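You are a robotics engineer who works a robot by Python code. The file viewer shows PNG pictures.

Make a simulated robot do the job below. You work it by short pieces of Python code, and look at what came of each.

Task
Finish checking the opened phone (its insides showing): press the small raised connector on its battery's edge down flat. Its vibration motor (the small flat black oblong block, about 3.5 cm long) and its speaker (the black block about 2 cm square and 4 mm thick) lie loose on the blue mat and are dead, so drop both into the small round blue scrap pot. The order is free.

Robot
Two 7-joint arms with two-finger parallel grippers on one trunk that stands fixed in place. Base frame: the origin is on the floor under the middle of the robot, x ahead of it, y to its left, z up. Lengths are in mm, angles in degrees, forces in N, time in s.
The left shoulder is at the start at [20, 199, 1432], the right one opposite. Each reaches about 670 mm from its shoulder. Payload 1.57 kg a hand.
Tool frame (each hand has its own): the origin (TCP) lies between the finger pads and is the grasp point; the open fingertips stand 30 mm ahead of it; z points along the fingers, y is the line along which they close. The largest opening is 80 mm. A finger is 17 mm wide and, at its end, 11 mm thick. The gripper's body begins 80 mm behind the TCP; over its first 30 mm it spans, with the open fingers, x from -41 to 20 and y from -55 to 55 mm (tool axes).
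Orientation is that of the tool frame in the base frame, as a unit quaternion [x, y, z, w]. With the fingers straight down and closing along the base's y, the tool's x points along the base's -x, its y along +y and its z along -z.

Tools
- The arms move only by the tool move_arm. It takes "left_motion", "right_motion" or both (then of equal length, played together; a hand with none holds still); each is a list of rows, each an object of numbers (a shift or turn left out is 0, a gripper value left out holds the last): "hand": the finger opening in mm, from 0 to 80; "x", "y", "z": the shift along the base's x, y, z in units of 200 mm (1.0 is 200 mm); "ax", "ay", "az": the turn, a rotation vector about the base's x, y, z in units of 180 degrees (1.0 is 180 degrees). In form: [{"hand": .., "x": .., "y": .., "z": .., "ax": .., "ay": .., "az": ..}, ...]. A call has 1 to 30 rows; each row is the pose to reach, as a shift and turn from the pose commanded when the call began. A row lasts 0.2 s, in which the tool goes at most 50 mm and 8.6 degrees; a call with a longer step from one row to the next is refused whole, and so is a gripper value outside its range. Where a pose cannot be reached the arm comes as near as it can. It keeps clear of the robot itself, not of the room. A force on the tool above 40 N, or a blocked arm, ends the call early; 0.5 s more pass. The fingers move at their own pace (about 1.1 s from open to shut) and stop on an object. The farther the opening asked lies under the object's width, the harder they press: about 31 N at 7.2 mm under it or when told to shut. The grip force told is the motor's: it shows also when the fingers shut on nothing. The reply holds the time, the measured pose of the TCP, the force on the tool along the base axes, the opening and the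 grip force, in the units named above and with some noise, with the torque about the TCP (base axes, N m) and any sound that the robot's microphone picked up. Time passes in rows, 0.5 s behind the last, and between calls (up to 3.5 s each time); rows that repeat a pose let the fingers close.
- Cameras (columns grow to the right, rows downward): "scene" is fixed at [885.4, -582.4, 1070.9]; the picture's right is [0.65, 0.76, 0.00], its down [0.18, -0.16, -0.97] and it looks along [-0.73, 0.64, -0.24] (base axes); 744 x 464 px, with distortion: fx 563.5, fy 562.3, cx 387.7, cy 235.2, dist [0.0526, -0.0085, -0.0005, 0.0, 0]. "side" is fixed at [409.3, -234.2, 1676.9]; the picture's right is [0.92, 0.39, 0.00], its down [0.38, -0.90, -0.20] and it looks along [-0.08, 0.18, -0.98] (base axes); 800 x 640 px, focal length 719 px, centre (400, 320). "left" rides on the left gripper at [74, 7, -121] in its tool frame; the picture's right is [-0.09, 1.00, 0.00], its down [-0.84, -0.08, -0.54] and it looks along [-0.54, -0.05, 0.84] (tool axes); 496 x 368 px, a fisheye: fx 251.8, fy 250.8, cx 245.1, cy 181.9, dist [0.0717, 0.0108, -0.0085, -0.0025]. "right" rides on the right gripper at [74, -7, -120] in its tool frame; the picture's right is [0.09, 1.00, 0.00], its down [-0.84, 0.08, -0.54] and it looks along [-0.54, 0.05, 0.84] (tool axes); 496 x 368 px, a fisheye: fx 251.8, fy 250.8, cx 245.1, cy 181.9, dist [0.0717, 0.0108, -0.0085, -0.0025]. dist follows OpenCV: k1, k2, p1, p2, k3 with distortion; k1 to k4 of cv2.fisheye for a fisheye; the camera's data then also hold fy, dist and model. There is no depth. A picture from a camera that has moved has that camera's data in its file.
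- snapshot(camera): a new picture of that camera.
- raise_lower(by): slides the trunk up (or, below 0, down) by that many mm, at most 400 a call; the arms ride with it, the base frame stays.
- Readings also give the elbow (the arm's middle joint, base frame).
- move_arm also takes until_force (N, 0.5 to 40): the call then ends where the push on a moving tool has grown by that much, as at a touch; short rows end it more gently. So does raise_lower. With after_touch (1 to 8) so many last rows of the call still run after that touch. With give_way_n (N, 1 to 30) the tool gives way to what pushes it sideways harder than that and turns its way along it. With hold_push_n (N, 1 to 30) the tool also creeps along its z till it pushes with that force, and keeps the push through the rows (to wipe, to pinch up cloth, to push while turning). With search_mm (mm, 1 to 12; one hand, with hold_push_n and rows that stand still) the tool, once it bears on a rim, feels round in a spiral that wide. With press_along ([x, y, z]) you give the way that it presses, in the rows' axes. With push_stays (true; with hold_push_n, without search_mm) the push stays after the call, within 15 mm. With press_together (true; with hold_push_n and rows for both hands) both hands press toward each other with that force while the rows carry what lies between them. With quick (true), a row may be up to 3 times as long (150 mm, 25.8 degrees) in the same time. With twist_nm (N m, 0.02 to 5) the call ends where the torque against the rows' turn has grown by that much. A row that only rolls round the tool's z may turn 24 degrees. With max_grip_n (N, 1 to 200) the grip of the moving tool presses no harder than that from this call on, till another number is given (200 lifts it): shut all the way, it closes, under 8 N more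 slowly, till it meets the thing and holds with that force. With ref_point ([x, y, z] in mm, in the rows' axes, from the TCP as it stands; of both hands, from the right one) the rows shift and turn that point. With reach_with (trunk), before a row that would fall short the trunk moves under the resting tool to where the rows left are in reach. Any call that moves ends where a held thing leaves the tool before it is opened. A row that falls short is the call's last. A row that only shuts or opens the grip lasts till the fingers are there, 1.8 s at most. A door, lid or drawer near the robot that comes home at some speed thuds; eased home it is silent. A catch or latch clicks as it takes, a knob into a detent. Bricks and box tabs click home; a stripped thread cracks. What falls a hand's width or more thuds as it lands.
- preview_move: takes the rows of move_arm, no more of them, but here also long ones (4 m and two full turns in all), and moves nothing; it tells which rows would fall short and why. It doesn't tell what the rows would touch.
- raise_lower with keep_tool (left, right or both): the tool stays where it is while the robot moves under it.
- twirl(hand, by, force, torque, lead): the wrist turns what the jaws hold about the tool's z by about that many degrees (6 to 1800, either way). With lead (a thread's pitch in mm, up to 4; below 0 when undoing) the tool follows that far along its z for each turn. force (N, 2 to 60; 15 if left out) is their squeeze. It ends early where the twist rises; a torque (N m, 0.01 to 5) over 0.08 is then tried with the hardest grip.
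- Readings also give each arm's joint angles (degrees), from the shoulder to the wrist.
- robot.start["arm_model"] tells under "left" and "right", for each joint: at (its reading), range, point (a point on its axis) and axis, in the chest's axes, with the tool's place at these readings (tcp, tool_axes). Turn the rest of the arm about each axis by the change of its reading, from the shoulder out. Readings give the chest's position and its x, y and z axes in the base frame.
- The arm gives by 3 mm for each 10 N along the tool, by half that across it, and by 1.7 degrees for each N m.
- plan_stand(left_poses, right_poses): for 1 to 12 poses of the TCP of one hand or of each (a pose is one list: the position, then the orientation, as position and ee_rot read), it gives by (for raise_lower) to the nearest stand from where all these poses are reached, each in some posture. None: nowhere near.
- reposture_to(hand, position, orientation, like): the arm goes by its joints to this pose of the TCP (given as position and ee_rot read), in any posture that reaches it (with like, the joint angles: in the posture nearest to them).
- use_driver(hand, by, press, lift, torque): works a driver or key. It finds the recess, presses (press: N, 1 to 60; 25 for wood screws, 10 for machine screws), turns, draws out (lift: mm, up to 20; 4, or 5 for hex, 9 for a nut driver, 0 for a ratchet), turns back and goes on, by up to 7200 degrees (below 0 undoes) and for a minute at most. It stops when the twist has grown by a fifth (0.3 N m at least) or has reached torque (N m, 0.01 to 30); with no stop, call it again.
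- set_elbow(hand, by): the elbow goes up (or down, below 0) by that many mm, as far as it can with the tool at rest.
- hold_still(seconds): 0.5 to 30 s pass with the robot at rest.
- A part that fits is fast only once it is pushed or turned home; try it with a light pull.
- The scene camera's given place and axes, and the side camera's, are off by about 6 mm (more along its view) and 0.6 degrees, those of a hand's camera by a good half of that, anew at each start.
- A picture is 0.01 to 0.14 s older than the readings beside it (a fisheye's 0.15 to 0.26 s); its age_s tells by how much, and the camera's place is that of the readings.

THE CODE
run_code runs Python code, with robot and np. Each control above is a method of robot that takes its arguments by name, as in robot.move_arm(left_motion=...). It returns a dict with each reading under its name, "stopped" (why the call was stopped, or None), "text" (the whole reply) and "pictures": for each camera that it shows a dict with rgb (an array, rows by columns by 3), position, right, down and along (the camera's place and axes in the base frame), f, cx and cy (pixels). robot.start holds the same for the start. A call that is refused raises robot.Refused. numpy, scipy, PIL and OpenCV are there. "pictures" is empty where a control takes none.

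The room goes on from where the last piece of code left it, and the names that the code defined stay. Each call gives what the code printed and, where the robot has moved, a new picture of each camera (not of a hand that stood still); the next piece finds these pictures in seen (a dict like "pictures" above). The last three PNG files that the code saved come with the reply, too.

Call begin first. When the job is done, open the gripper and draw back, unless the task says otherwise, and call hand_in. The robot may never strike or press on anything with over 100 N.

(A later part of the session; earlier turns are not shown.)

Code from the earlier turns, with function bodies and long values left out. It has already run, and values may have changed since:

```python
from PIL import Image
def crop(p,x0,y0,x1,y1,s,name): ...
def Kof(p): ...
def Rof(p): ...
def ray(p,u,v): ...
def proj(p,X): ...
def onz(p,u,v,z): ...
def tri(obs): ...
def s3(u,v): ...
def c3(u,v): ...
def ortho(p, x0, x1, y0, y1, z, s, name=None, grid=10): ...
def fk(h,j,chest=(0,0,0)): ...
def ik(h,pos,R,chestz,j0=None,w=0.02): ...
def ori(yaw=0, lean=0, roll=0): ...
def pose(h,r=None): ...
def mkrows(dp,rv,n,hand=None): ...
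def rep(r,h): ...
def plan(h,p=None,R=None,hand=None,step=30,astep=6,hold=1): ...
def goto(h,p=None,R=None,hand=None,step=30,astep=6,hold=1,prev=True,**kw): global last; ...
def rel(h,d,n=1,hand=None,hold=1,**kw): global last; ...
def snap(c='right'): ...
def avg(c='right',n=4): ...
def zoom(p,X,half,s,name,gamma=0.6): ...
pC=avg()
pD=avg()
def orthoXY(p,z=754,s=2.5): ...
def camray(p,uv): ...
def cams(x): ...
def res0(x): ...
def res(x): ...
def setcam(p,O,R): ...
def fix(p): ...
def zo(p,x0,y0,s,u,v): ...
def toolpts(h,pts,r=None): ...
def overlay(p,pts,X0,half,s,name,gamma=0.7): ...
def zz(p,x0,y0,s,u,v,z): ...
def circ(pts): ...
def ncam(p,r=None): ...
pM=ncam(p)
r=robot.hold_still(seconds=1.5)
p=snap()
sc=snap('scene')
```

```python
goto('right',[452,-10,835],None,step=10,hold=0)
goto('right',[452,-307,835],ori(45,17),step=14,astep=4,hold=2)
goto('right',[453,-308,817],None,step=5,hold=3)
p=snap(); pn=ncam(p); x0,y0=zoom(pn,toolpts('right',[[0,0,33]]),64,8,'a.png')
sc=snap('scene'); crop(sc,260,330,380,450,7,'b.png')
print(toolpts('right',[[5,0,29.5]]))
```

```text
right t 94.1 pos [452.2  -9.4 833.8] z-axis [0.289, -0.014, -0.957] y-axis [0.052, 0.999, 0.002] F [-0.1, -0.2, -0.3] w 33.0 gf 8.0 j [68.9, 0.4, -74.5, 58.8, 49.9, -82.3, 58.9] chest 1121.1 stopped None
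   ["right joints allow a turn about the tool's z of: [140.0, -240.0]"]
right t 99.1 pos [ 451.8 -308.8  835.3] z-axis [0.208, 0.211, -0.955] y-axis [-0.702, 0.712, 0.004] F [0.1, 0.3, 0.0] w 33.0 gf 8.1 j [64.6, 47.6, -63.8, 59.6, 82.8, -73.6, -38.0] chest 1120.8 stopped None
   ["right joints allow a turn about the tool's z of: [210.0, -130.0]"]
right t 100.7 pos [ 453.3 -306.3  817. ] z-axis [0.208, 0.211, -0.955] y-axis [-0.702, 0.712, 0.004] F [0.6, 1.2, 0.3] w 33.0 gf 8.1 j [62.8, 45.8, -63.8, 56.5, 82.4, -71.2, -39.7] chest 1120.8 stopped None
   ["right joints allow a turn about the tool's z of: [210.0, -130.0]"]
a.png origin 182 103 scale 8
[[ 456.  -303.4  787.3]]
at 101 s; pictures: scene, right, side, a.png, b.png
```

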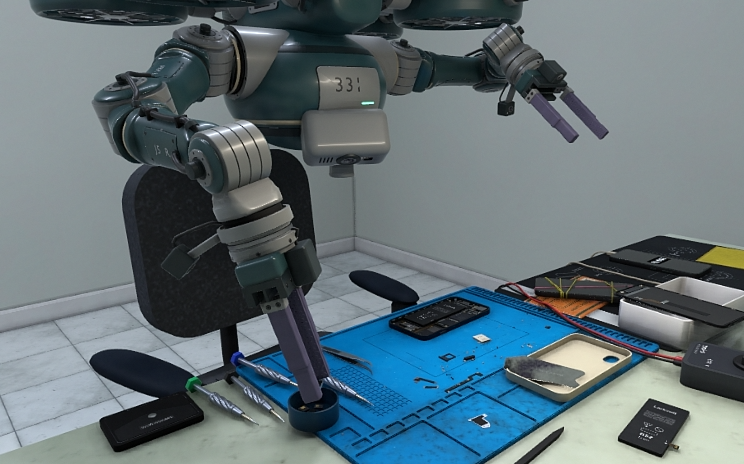

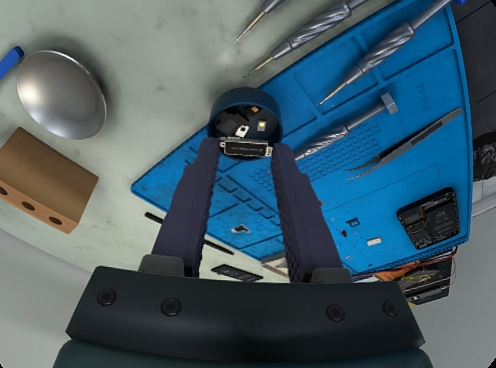

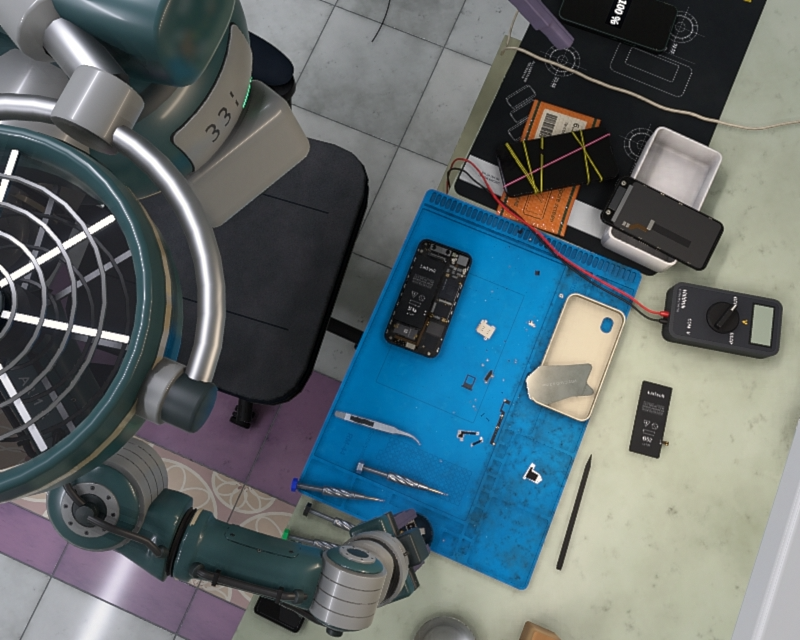

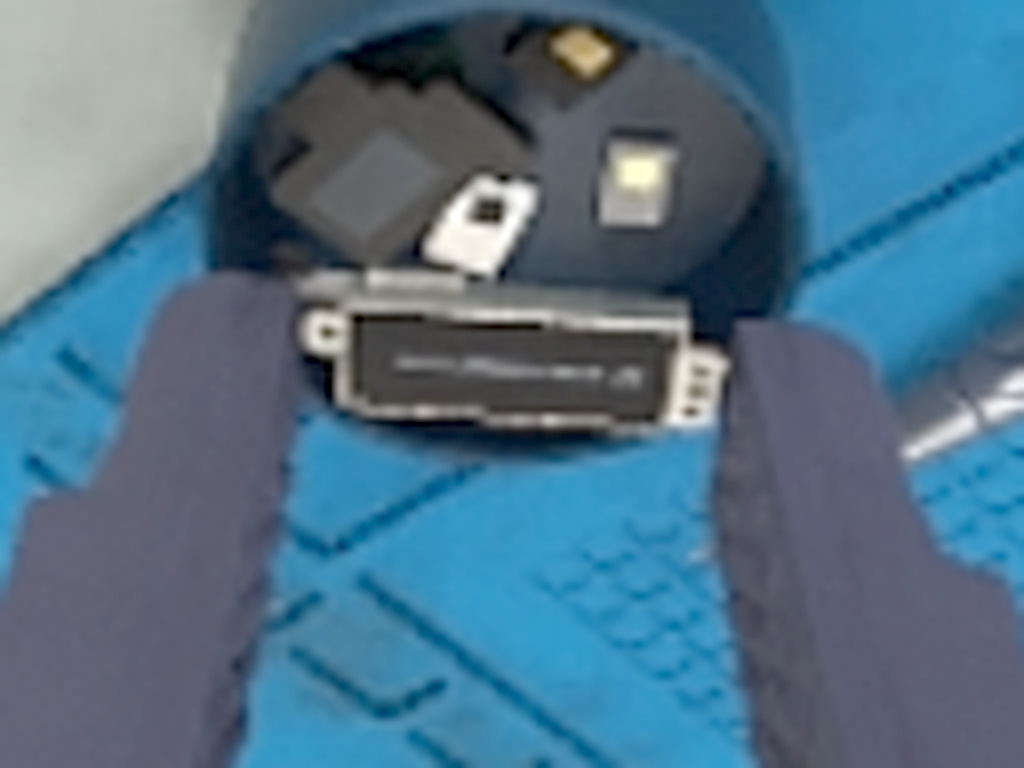

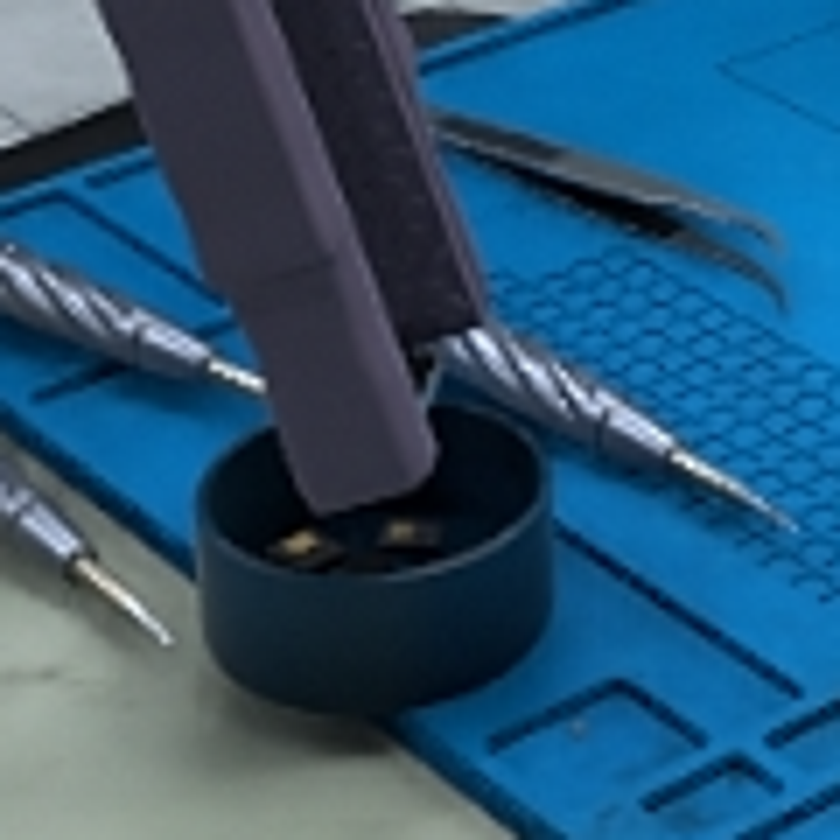

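```python
rim3=[(208,220),(803,240),(520,2),(270,85),(735,85),(520,462),(330,425),(390,22),(640,25)]
for z in (774,777,780): print(z,circ([zz(pn,182,103,8,u,v,z) for u,v in rim3]))
print('motor',zz(pn,182,103,8,512,368,789))
c,_=circ([zz(pn,182,103,8,u,v,777) for u,v in rim3]); m=zz(pn,182,103,8,512,368,789)
d=c-m[:2]; print(d)
rel('right',[d[0],d[1],-5.5],4,hold=3)
p=snap(); pn=ncam(p); x0,y0=zoom(pn,toolpts('right',[[0,0,33]]),64,8,'a.png')
sc=snap('scene'); crop(sc,260,330,380,450,7,'b.png')
```

```text
774 (array([ 457.5, -303.9]), np.float64(25.861383269773153))
777 (array([ 455.9, -305.7]), np.float64(25.289273162044804))
780 (array([ 454.2, -307.6]), np.float64(24.717163054320835))
motor [ 456.4 -303.7  789. ]
[-0.5 -2. ]
right t 102.2 pos [ 453.4 -308.8  810.5] z-axis [0.207, 0.214, -0.955] y-axis [-0.709, 0.705, 0.005] F [0.4, -1.1, 0.0] w 33.0 gf 8.3 j [62.3, 45.2, -63.7, 54.8, 82.6, -70.6, -41.5] chest 1120.8 stopped None
   ["right joints allow a turn about the tool's z of: [210.0, -130.0]"]
a.png origin 182 103 scale 8
at 102 s; pictures: scene, right, side, a.png, b.png
```

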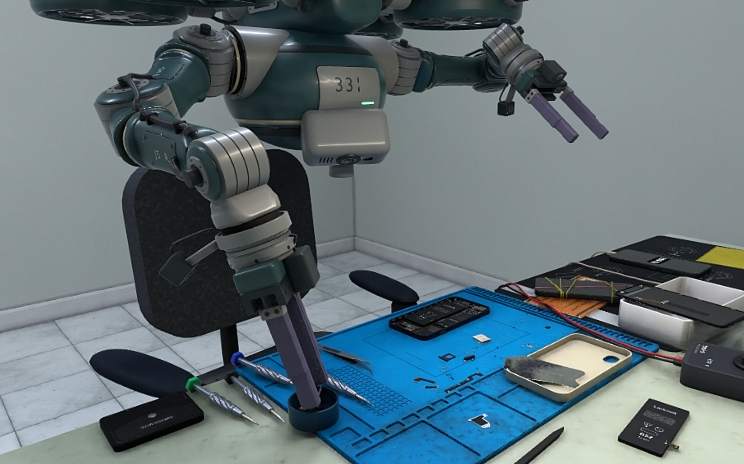

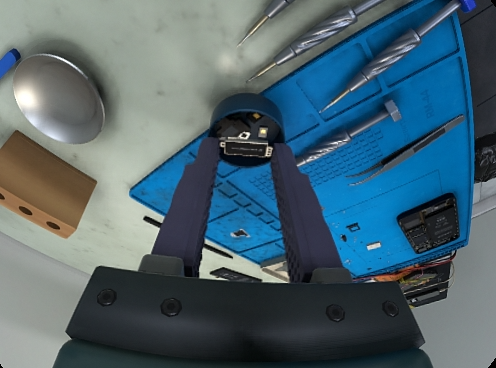

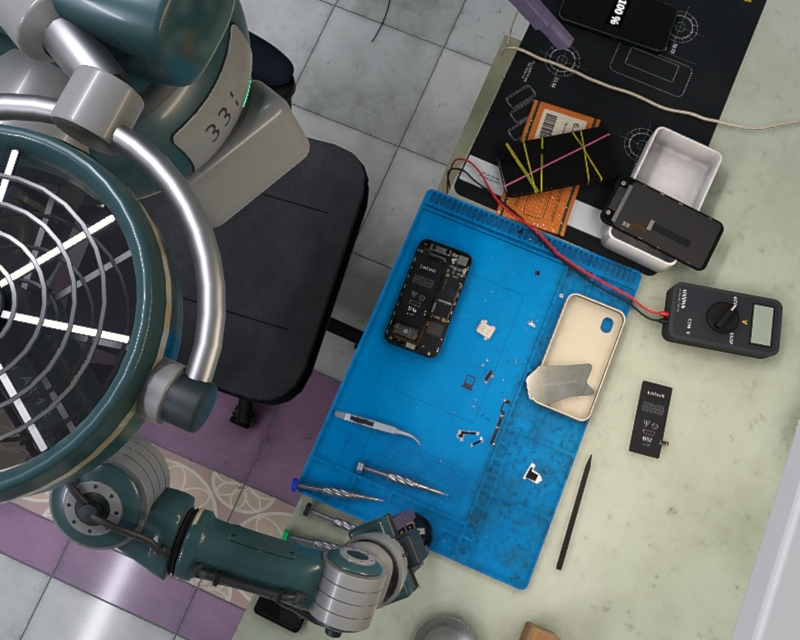

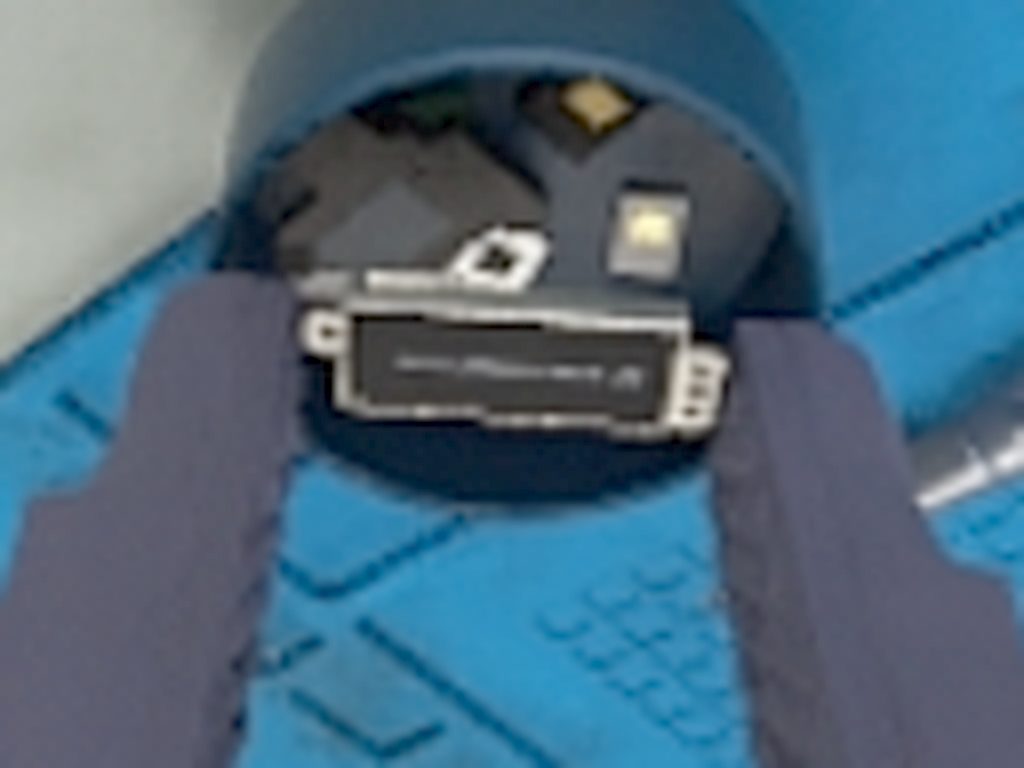

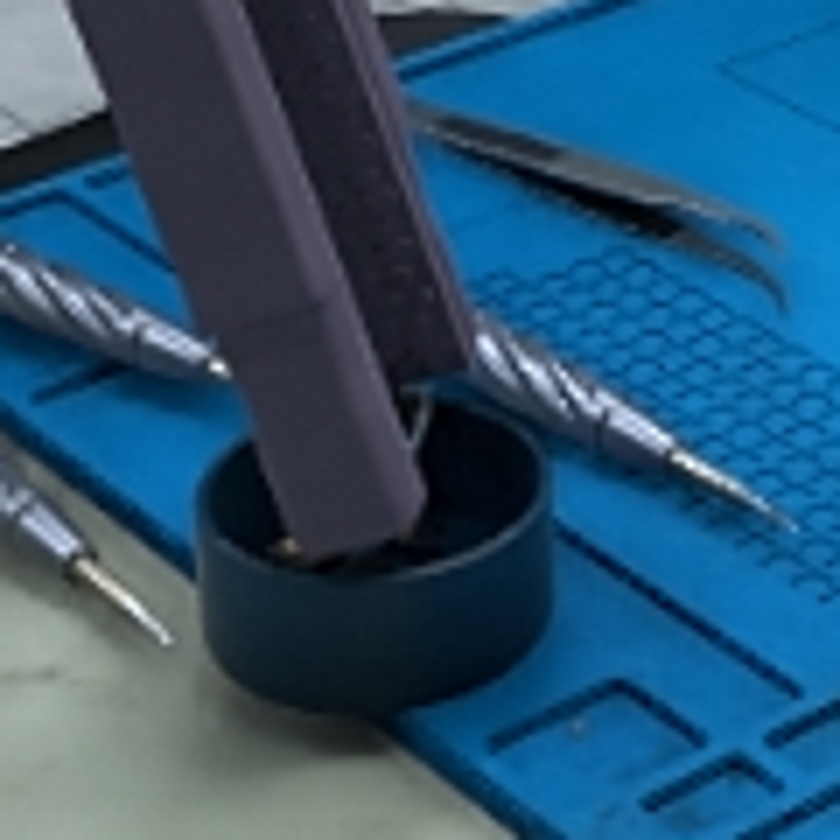

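```python
rel('right',[0,0,0],1,hand=41,hold=5)
rel('right',[0,0,30],4,hand=55,hold=1)
goto('right',[452,-300,840],ori(45,3),step=8,hold=3)
p=snap(); pn=ncam(p); x0,y0=zoom(pn,[454,-305,765],56,9,'a.png')
sc=snap('scene'); crop(sc,260,330,380,450,7,'b.png')
```

```text
right t 104.0 pos [ 453.4 -308.8  810.4] z-axis [0.207, 0.214, -0.955] y-axis [-0.709, 0.705, 0.005] F [-0.1, -0.2, 0.2] w 40.7 gf 0.1 j [62.3, 45.2, -63.7, 54.8, 82.6, -70.6, -41.5] chest 1120.8 stopped None
   ["right joints allow a turn about the tool's z of: [210.0, -130.0]"]
right t 105.2 pos [ 454.3 -307.5  840.9] z-axis [0.206, 0.21, -0.956] y-axis [-0.708, 0.706, 0.002] F [0.4, 0.3, -1.1] w 54.6 gf 0.1 j [66.8, 47.9, -66.3, 59.2, 84.5, -73.7, -38.5] chest 1120.5 stopped None
   ["right joints allow a turn about the tool's z of: [210.0, -130.0]"]
right t 106.4 pos [ 449.9 -300.8  840. ] z-axis [0.038, 0.033, -0.999] y-axis [-0.703, 0.711, -0.003] F [0.4, -0.2, -0.3] w 54.6 gf 0.0 j [73.6, 36.8, -72.5, 48.6, 76.8, -84.3, -34.6] chest 1120.6 stopped None
   ["right joints allow a turn about the tool's z of: [210.0, -130.0]"]
a.png origin 183 82 scale 9
at 106 s; pictures: scene, right, side, a.png, b.png
```

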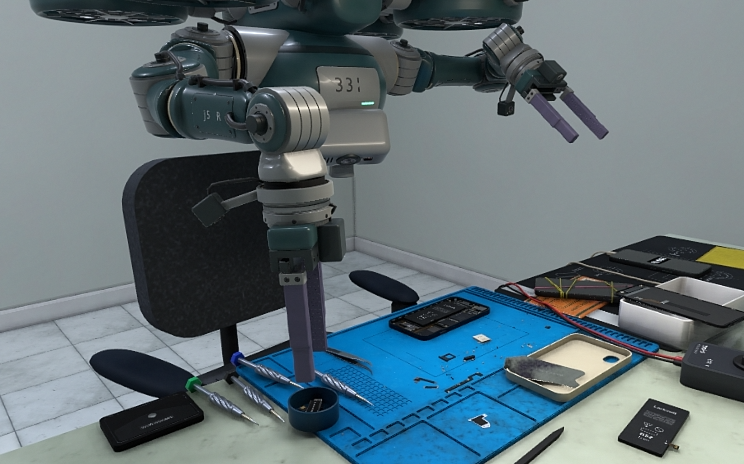

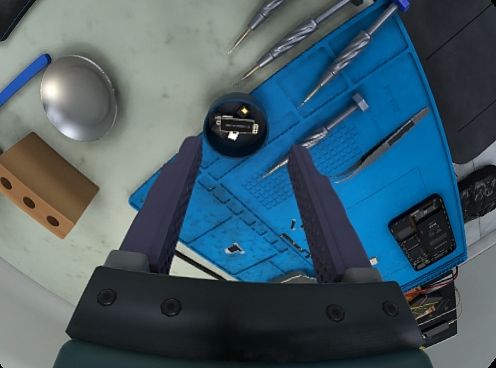

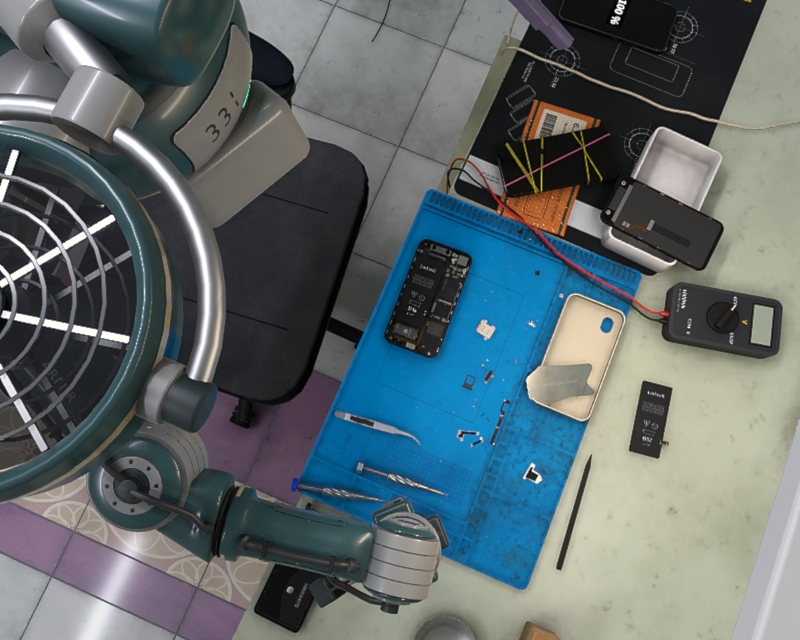

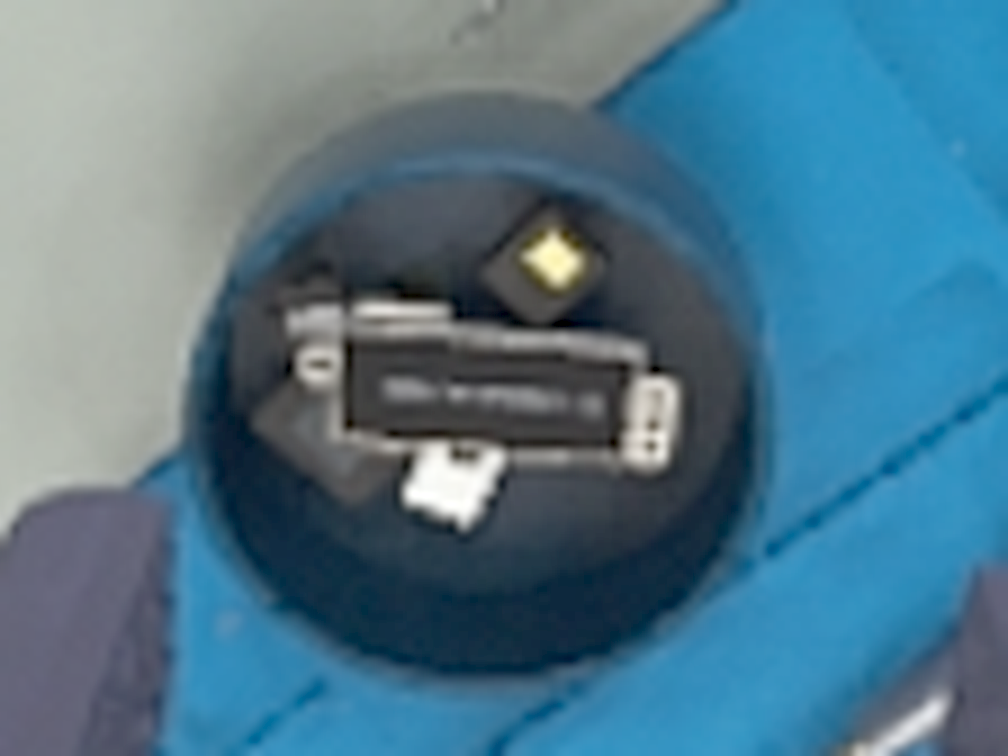

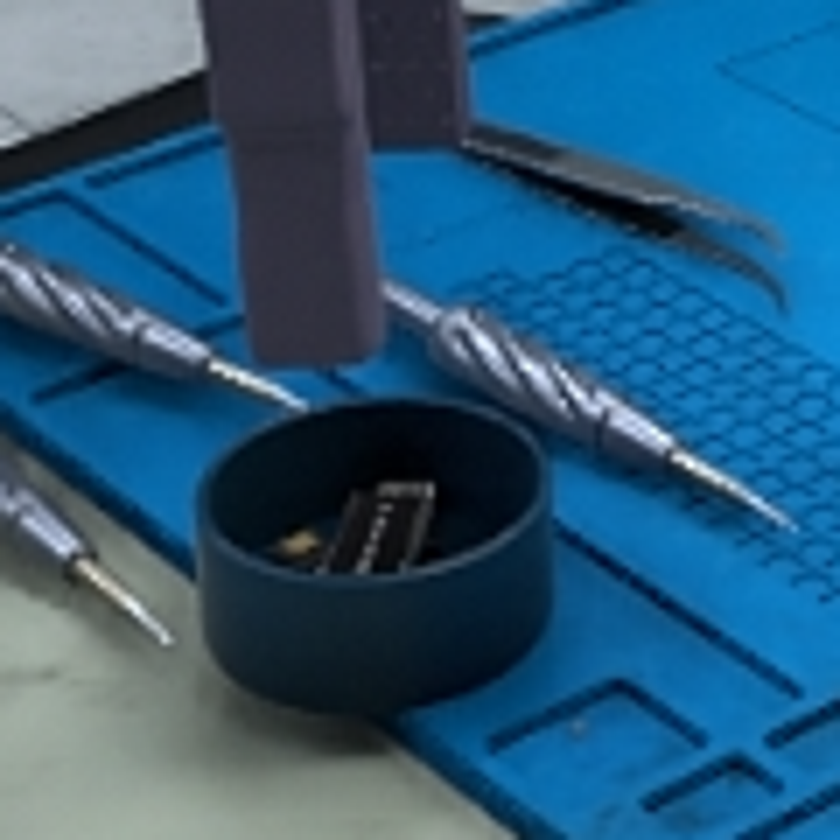

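```python
goto('right',[400,-120,850],ori(15,3),hand=0,step=25,hold=0)
goto('right',[373,-37,808],ori(2,3),step=12,hold=3)
p=snap(); pN=ncam(p); zoom(pN,[370,-41,762],40,12,'a.png')
ortho(pN,345,400,-75,-5,758.8,14,'b.png',5)
print(toolpts('right',[[9.3,0,30]]))
```

```text
right t 108.7 pos [ 401.3 -120.4  850.8] z-axis [0.052, 0.015, -0.999] y-axis [-0.26, 0.966, 0.001] F [0.3, -0.1, 0.0] w 27.7 gf 0.1 j [70.5, 26.3, -73.7, 81.7, 69.8, -91.8, 37.0] chest 1120.6 stopped None
   ["right joints allow a turn about the tool's z of: [140.0, -210.0]"]
right t 111.5 pos [372.4 -36.  807.1] z-axis [0.056, -0.001, -0.998] y-axis [-0.036, 0.999, -0.003] F [0.3, -0.7, 0.3] w 0.2 gf 22.0 j [64.5, 11.7, -76.9, 77.8, 61.2, -90.1, 60.5] chest 1120.6 stopped None
   ["right joints allow a turn about the tool's z of: [150.0, -230.0]"]
a.png origin 199 107 scale 12
[[364.8 -36.4 776.6]]
at 111 s; pictures: scene, right, side, a.png, b.png
```

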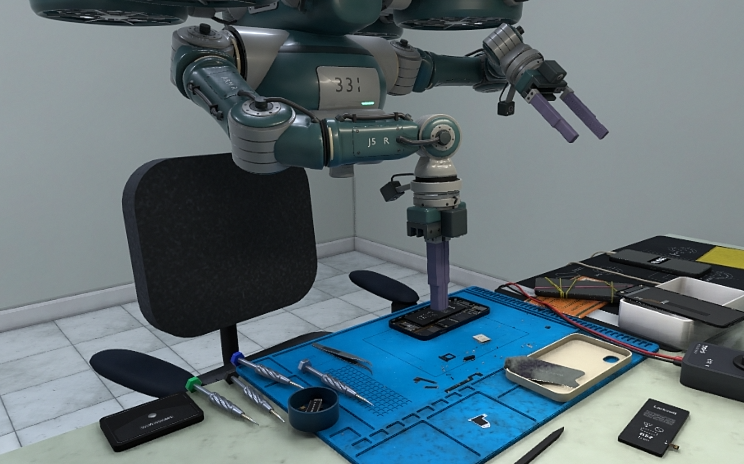

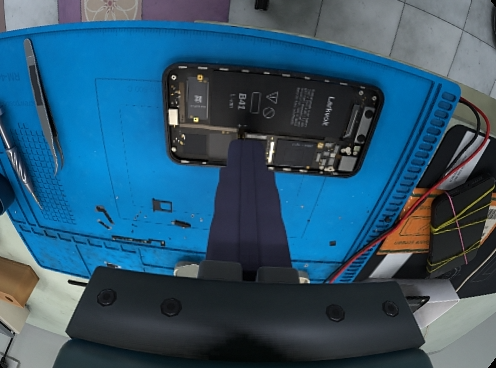

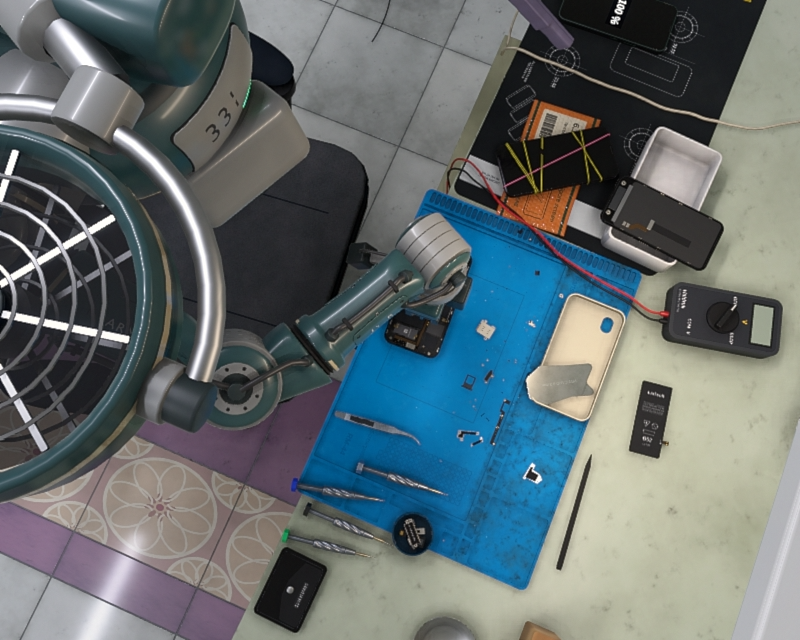

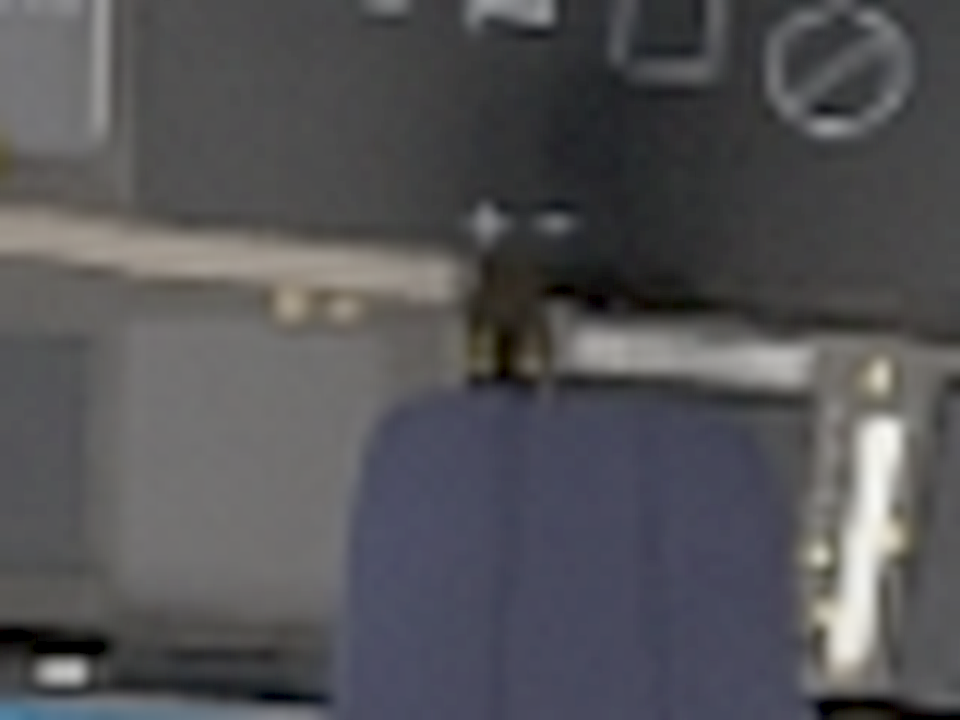

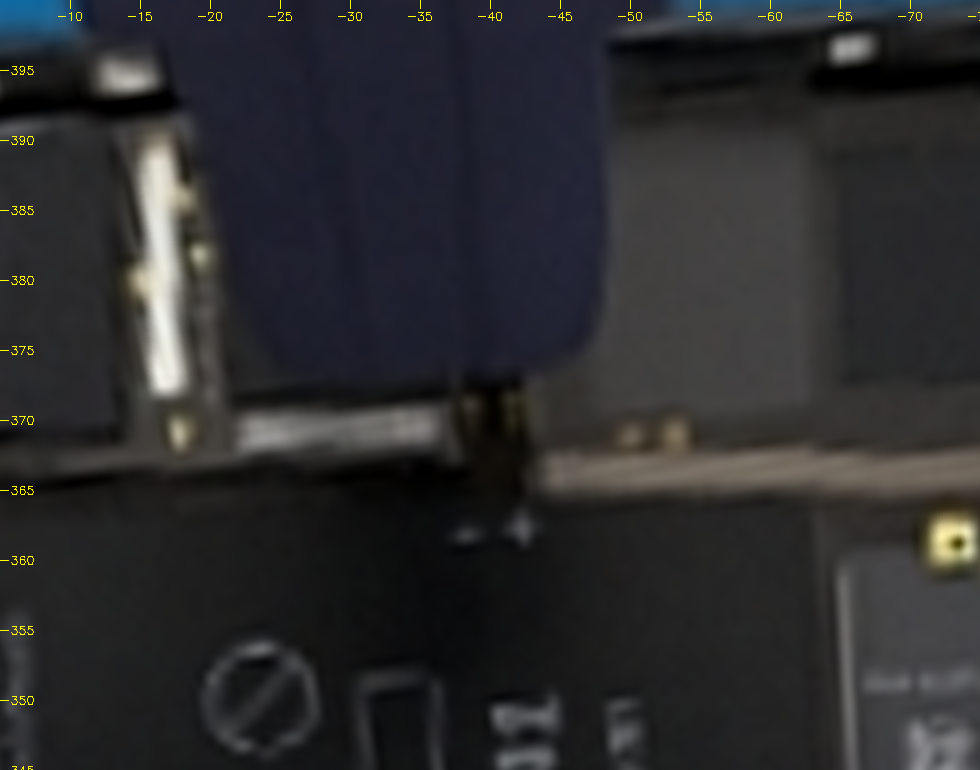

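```python
rel('right',[0.5,-0.6,-9],5,hold=3)
p=snap(); zoom(ncam(p),[370,-41,762],40,12,'a.png'); print(toolpts('right',[[9.3,0,30]]))
def brief(r):
    e=[l for l in r['text'].split('\n') if not l.startswith(('left','right','time','trunk travel','chest'))]
    print(r['time'],r['right_position'],'F',r['right_contact_force'],'T',r['right_ft_torque'],r['stopped'],e)
for i in range(10):
    rows=mkrows(np.array([0.35,0,-1.]),np.zeros(3),1)*5
    last=robot.move_arm(right_motion=rows); brief(last)
    if last['right_contact_force'][2]>3: break
p=snap(); zoom(ncam(p),[370,-41,762],40,12,'b.png'); print(toolpts('right',[[9.3,0,30]]))
```

```text
right t 113.1 pos [372.6 -35.9 799.4] z-axis [0.056, -0.001, -0.998] y-axis [-0.038, 0.999, -0.003] F [0.5, 0.2, -0.2] w 0.2 gf 22.3 j [63.6, 11.4, -77.3, 76.6, 60.5, -88.9, 60.0] chest 1120.6 stopped None
   ["right joints allow a turn about the tool's z of: [150.0, -230.0]"]
a.png origin 199 112 scale 12
[[365.  -36.3 768.9]]
114.2 [373.5, -35.2, 797.8] F [0.7, -0.9, 0.3] T [-0.01, 0.02, 0.0] None []
115.3 [374.0, -38.4, 796.0] F [0.1, 0.3, -0.3] T [-0.01, -0.04, 0.02] None []
116.4 [373.9, -37.1, 796.1] F [0.5, 0.1, 0.6] T [0.01, 0.03, 0.0] None []
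117.5 [374.6, -36.5, 794.7] F [0.2, -0.5, -0.1] T [-0.01, 0.01, 0.03] None []
118.6 [373.0, -37.5, 794.0] F [0.3, 0.4, 0.4] T [0.01, -0.01, 0.0] None []
119.7 [374.7, -36.5, 792.9] F [0.1, 0.1, 0.4] T [0.01, -0.02, -0.03] None []
120.8 [374.8, -37.4, 791.5] F [-0.3, -0.4, 0.3] T [-0.02, 0.01, 0.02] None []
121.9 [375.7, -37.9, 791.4] F [0.6, 0.5, 0.3] T [-0.01, -0.02, -0.02] None []
123.0 [374.9, -38.4, 789.8] F [0.7, 0.7, -0.1] T [0.02, 0.02, 0.02] None []
124.1 [375.0, -38.0, 787.6] F [0.4, -0.2, -0.4] T [0.01, -0.01, 0.0] None []
b.png origin 202 117 scale 12
[[367.4 -38.4 757.1]]
at 124 s; pictures: scene, right, side, a.png, b.png
```

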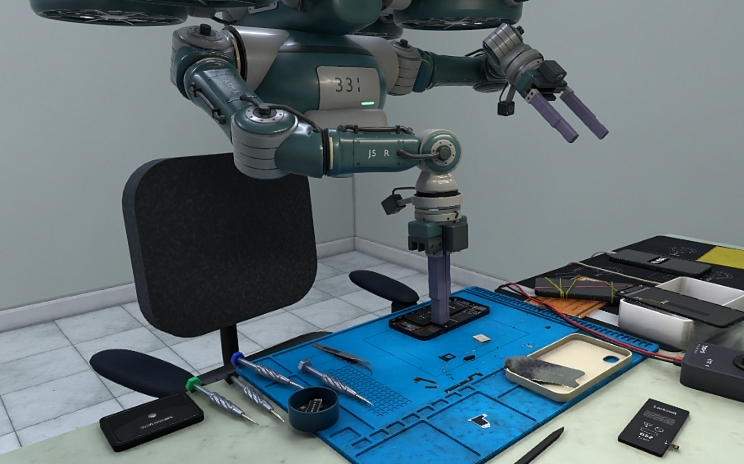

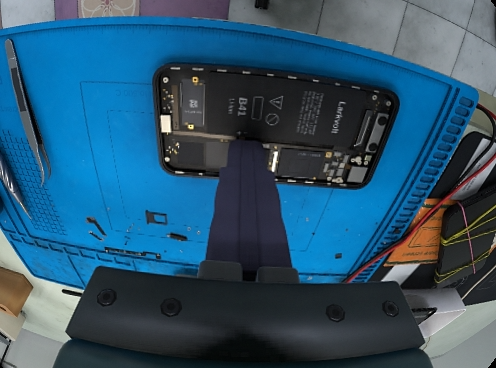

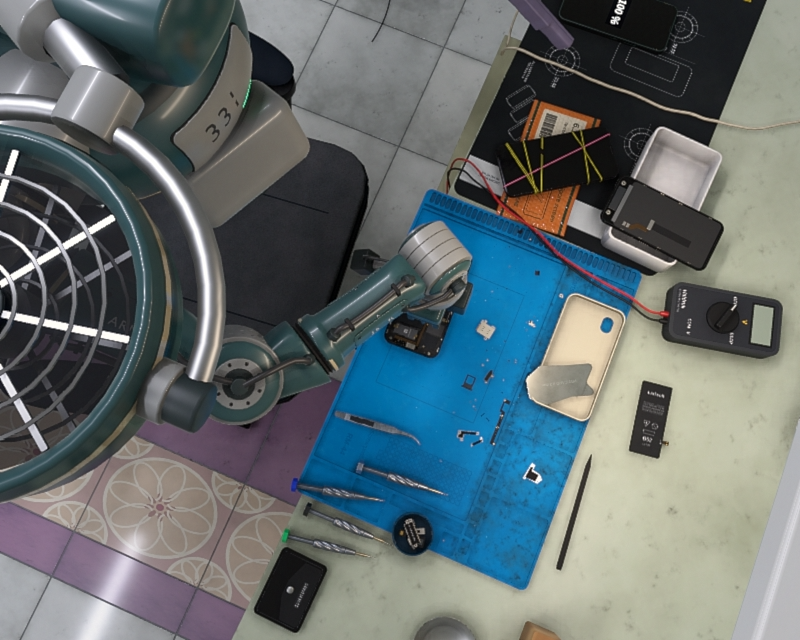

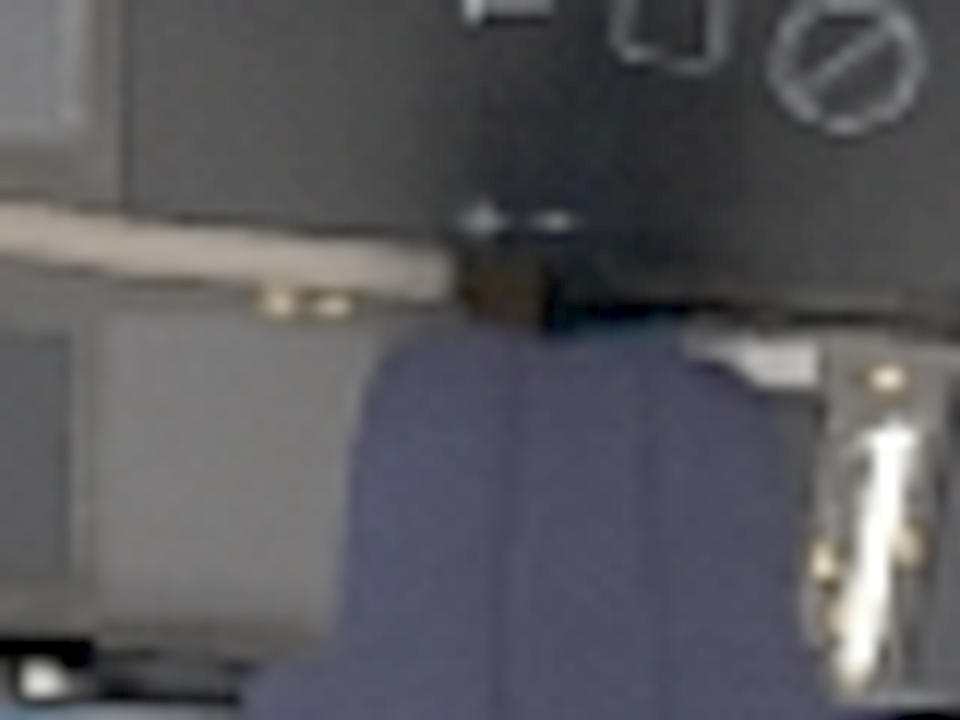

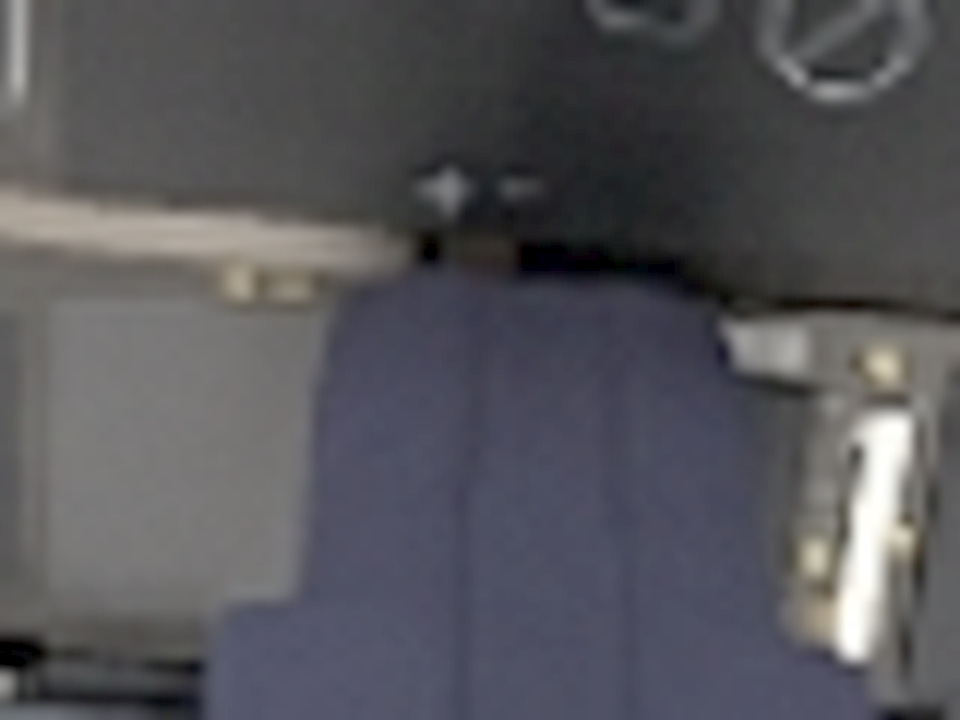

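```python
for i in range(10):
    rows=mkrows(np.array([0.15,0,-0.5]),np.zeros(3),1)*6
    last=robot.move_arm(right_motion=rows); brief(last)
    if last['right_contact_force'][2]>4: break
p=snap(); zoom(ncam(p),[370,-41,762],40,12,'b.png'); print(toolpts('right',[[9.3,0,30]]))
```

```text
125.4 [375.0, -38.0, 787.6] F [0.3, 0.7, 0.5] T [0.02, -0.03, 0.0] None []
126.7 [376.5, -37.2, 788.4] F [0.6, -0.1, 2.1] T [0.03, 0.05, 0.0] None []
128.0 [376.5, -37.2, 788.4] F [-1.9, 0.1, 1.3] T [0.0, 0.02, 0.0] None []
129.3 [376.6, -37.2, 788.4] F [-1.0, 0.1, 2.2] T [0.0, 0.01, 0.0] None []
130.6 [376.7, -37.2, 788.4] F [-1.1, -0.5, 4.3] T [0.0, 0.1, -0.03] None []
b.png origin 201 114 scale 12
[[369.  -37.6 758. ]]
at 131 s; pictures: scene, side, b.png
```

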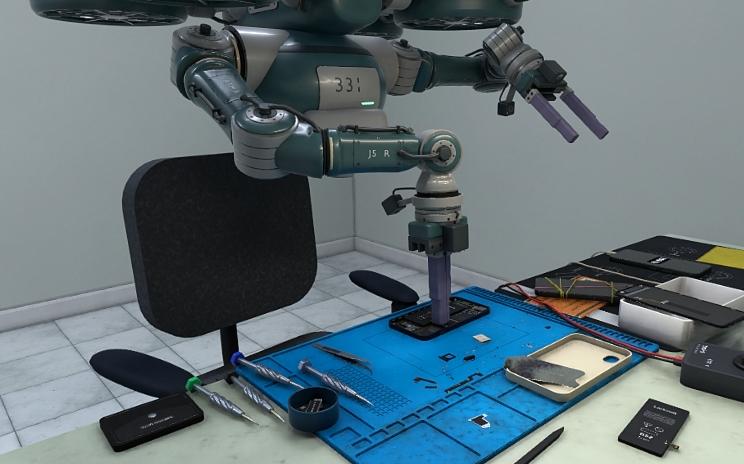

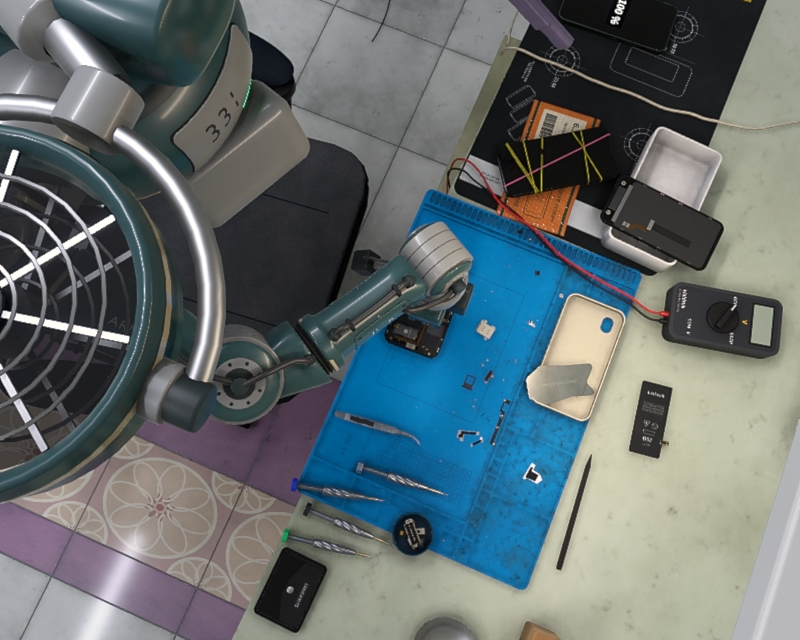

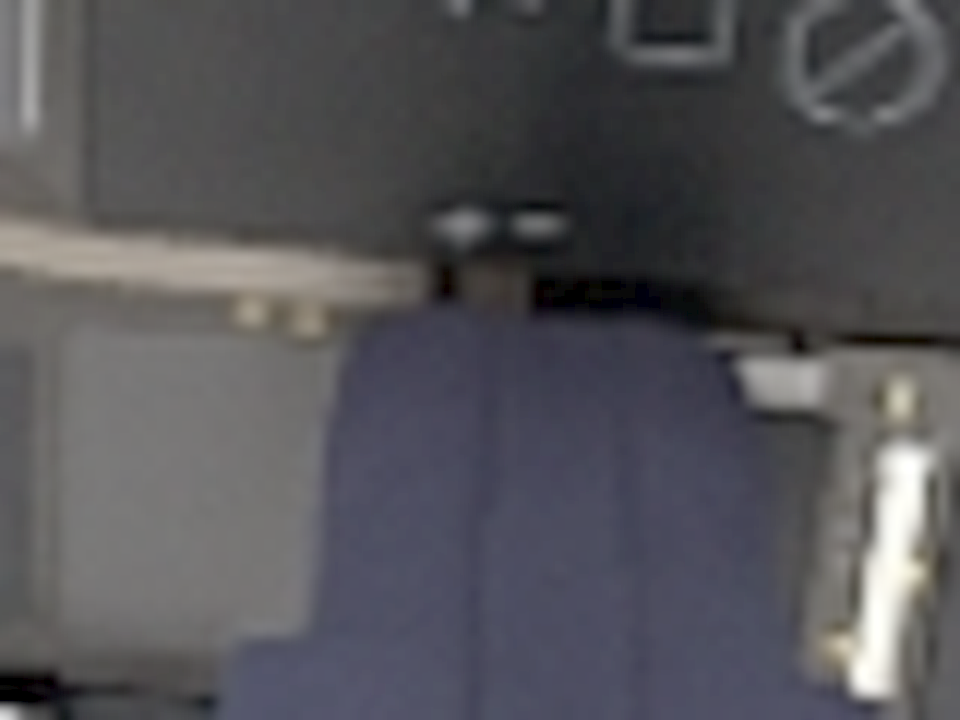

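```python
for i in range(6):
    rows=mkrows(np.array([0,0,-0.5]),np.zeros(3),1)*6
    last=robot.move_arm(right_motion=rows); brief(last)
    if last['right_contact_force'][2]>8.5: break
print(last['text'])
rel('right',[0,0,8],4,hold=0)
rel('right',[0,0,14],2,hold=1,hand=80)
goto('right',[368,-35,812],ori(60,25),step=15,hold=0)
goto('right',[368,-35,806],ori(90,48),step=15,hold=3)
pC2=snap(); zoom(pC2,[370,-41,762],40,12,'a.png')
```

```text
131.9 [376.7, -37.2, 788.4] F [-1.8, 0.2, 5.3] T [-0.03, 0.05, 0.0] None []
133.2 [376.9, -37.2, 788.3] F [-2.0, -0.2, 9.2] T [-0.03, 0.12, -0.02] None []
time: 133.2
left_position: [379.1, 279.4, 1018.1]
left_ee_rot: [0.001, 0.906, 0.001, 0.422]
left_contact_force: [-0.2, -0.4, -0.7]
left_mean force: [-0.06, -0.33, 0.21]
left_ft_torque: [0.01, 0.02, 0.0]
left_width: 80.2
left_gripper_force: 0.0
left_joint angles: [64.0, 84.6, -52.9, 137.3, 56.1, -69.2, 56.8]
left_elbow: [64.8, 436.8, 1112.0]
right_position: [376.9, -37.2, 788.3]
right_ee_rot: [-0.02, 0.999, -0.001, 0.026]
right_contact_force: [-2.0, -0.2, 9.2]
right_mean force: [-1.91, -0.23, 7.89]
right_ft_torque: [-0.03, 0.12, -0.02]
right_width: 0.2
right_gripper_force: 22.2
right_joint angles: [62.7, 10.5, -77.7, 73.5, 59.7, -87.0, 58.3]
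right_elbow: [236.5, -217.8, 1015.5]
right joints allow a turn about the tool's z of: [150.0, -230.0]
trunk travel left (down, up): [-496.0, 744.0]
chest position: [0.9, 0.0, 1120.6]
chest axes: [[1.0, 0.0, 0.0002], [0.0, 1.0, -0.0001], [-0.0002, 0.0001, 1.0]]
right t 134.3 pos [376.3 -38.  791.1] z-axis [0.056, 0.001, -0.998] y-axis [-0.038, 0.999, -0.001] F [0.0, 0.3, -0.3] w 0.2 gf 21.8 j [63.1, 10.8, -77.4, 74.4, 59.9, -87.7, 58.6] chest 1120.5 stopped None
   ["right joints allow a turn about the tool's z of: [150.0, -230.0]"]
right t 135.4 pos [376.3 -38.  807.3] z-axis [0.052, 0.005, -0.999] y-axis [-0.036, 0.999, 0.003] F [0.1, -0.4, 0.2] w 46.7 gf 0.9 j [65.3, 11.6, -77.8, 76.0, 62.4, -88.8, 59.5] chest 1121.1 stopped None
   ["right joints allow a turn about the tool's z of: [150.0, -230.0]"]
right t 138.2 pos [368.3 -33.1 810.9] z-axis [0.211, 0.368, -0.906] y-axis [-0.868, 0.496, -0.0] F [1.1, -1.0, -1.0] w 79.7 gf 0.1 j [61.0, 31.7, -80.1, 99.2, 62.3, -63.1, 6.2] chest 1121.1 stopped None
   ["right joints allow a turn about the tool's z of: [210.0, -190.0]"]
right t 140.3 pos [367.6 -35.8 807. ] z-axis [0.008, 0.746, -0.666] y-axis [-1.0, 0.005, -0.007] F [-0.3, 0.1, -0.2] w 79.7 gf 0.0 j [50.3, 35.0, -68.6, 79.2, 103.4, -53.9, -67.5] chest 1121.1 stopped None
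   ["right joints allow a turn about the tool's z of: [270.0, -100.0]"]
a.png origin 207 68 scale 12
at 140 s; pictures: scene, right, side, a.png
```

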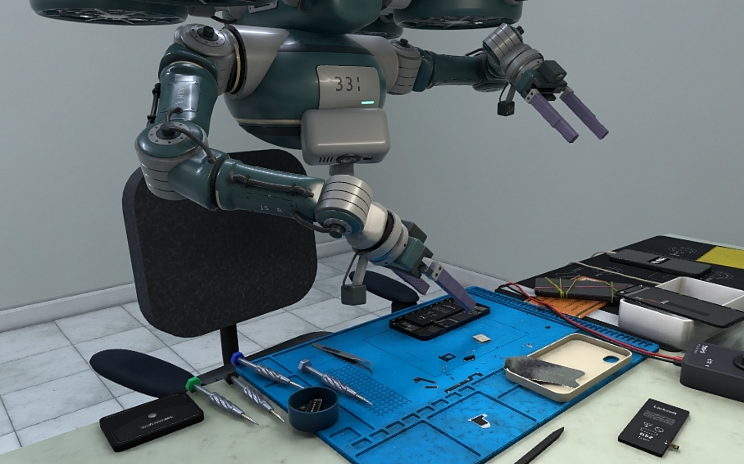

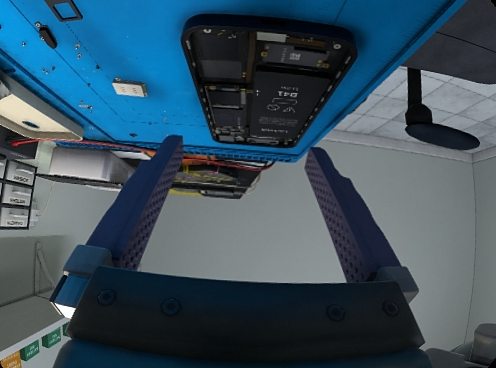

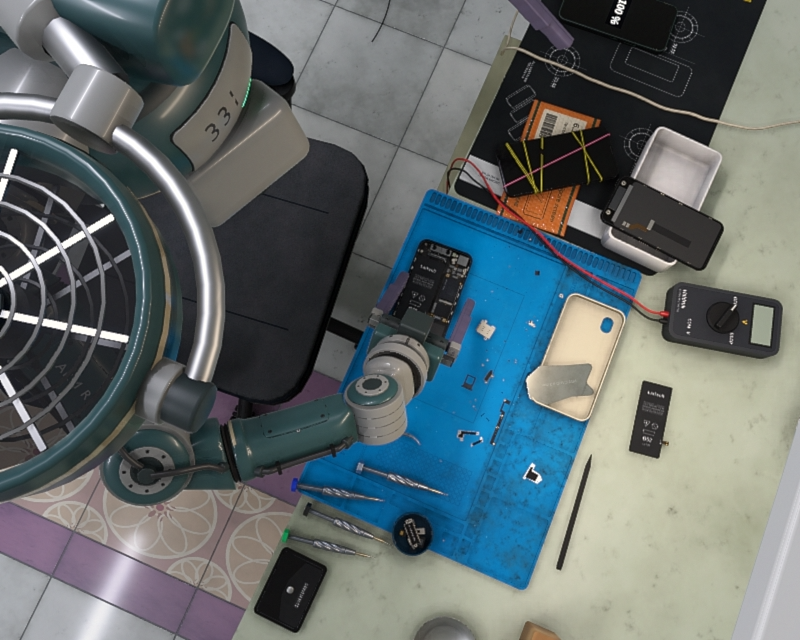

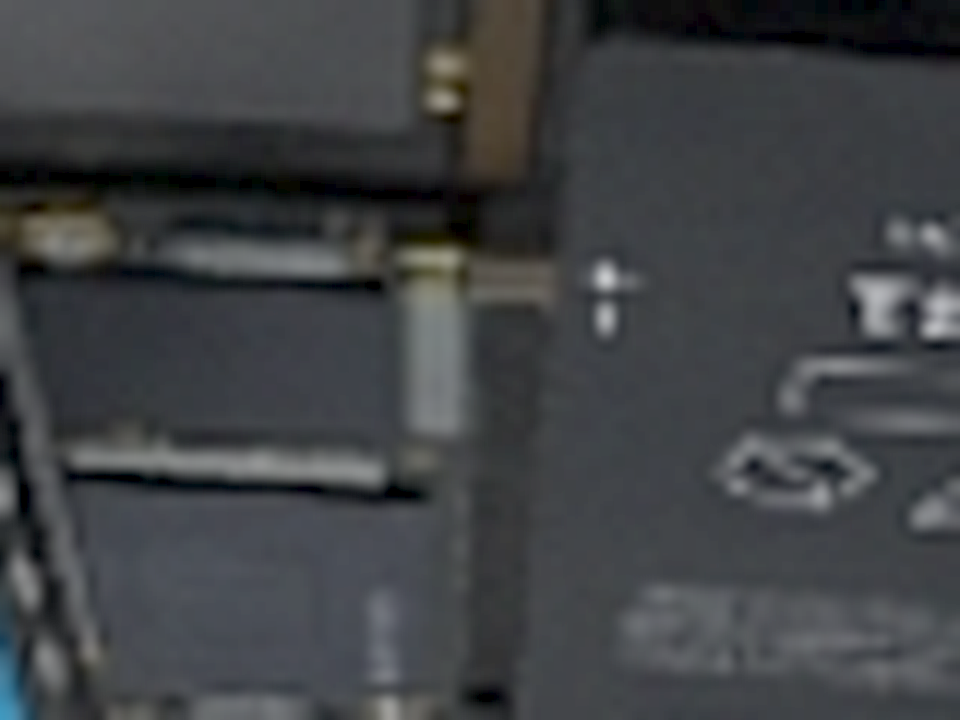

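```python
last=robot.hold_still(seconds=5)
pC3=snap()
goto('right',[368,-25,812],ori(90,0),step=15,hold=3)
pD2=snap()
def tile(p,X):
    zoom(p,X,24,12,'t.png'); return np.array(Image.open('t.png'))
Xc=[368,-41,759]
im=np.vstack([np.hstack([tile(pC,Xc),tile(pC3,Xc)]),np.hstack([tile(pD,Xc),tile(pD2,Xc)])])
import os; os.remove('t.png')
Image.fromarray(im).save('a.png')
```

```text
right t 147.8 pos [367.9 -23.7 812. ] z-axis [-0.007, -0.007, -1.0] y-axis [-1.0, 0.007, 0.007] F [-0.6, 0.1, -0.5] w 79.7 gf 0.2 j [74.9, 8.5, -91.1, 71.7, 76.9, -82.8, -25.5] chest 1120.9 stopped None
   ["right joints allow a turn about the tool's z of: [200.0, -140.0]"]
t.png origin 227 75 scale 12
t.png origin 227 76 scale 12
t.png origin 221 99 scale 12
t.png origin 222 102 scale 12
at 148 s; pictures: scene, right, side, a.png
```

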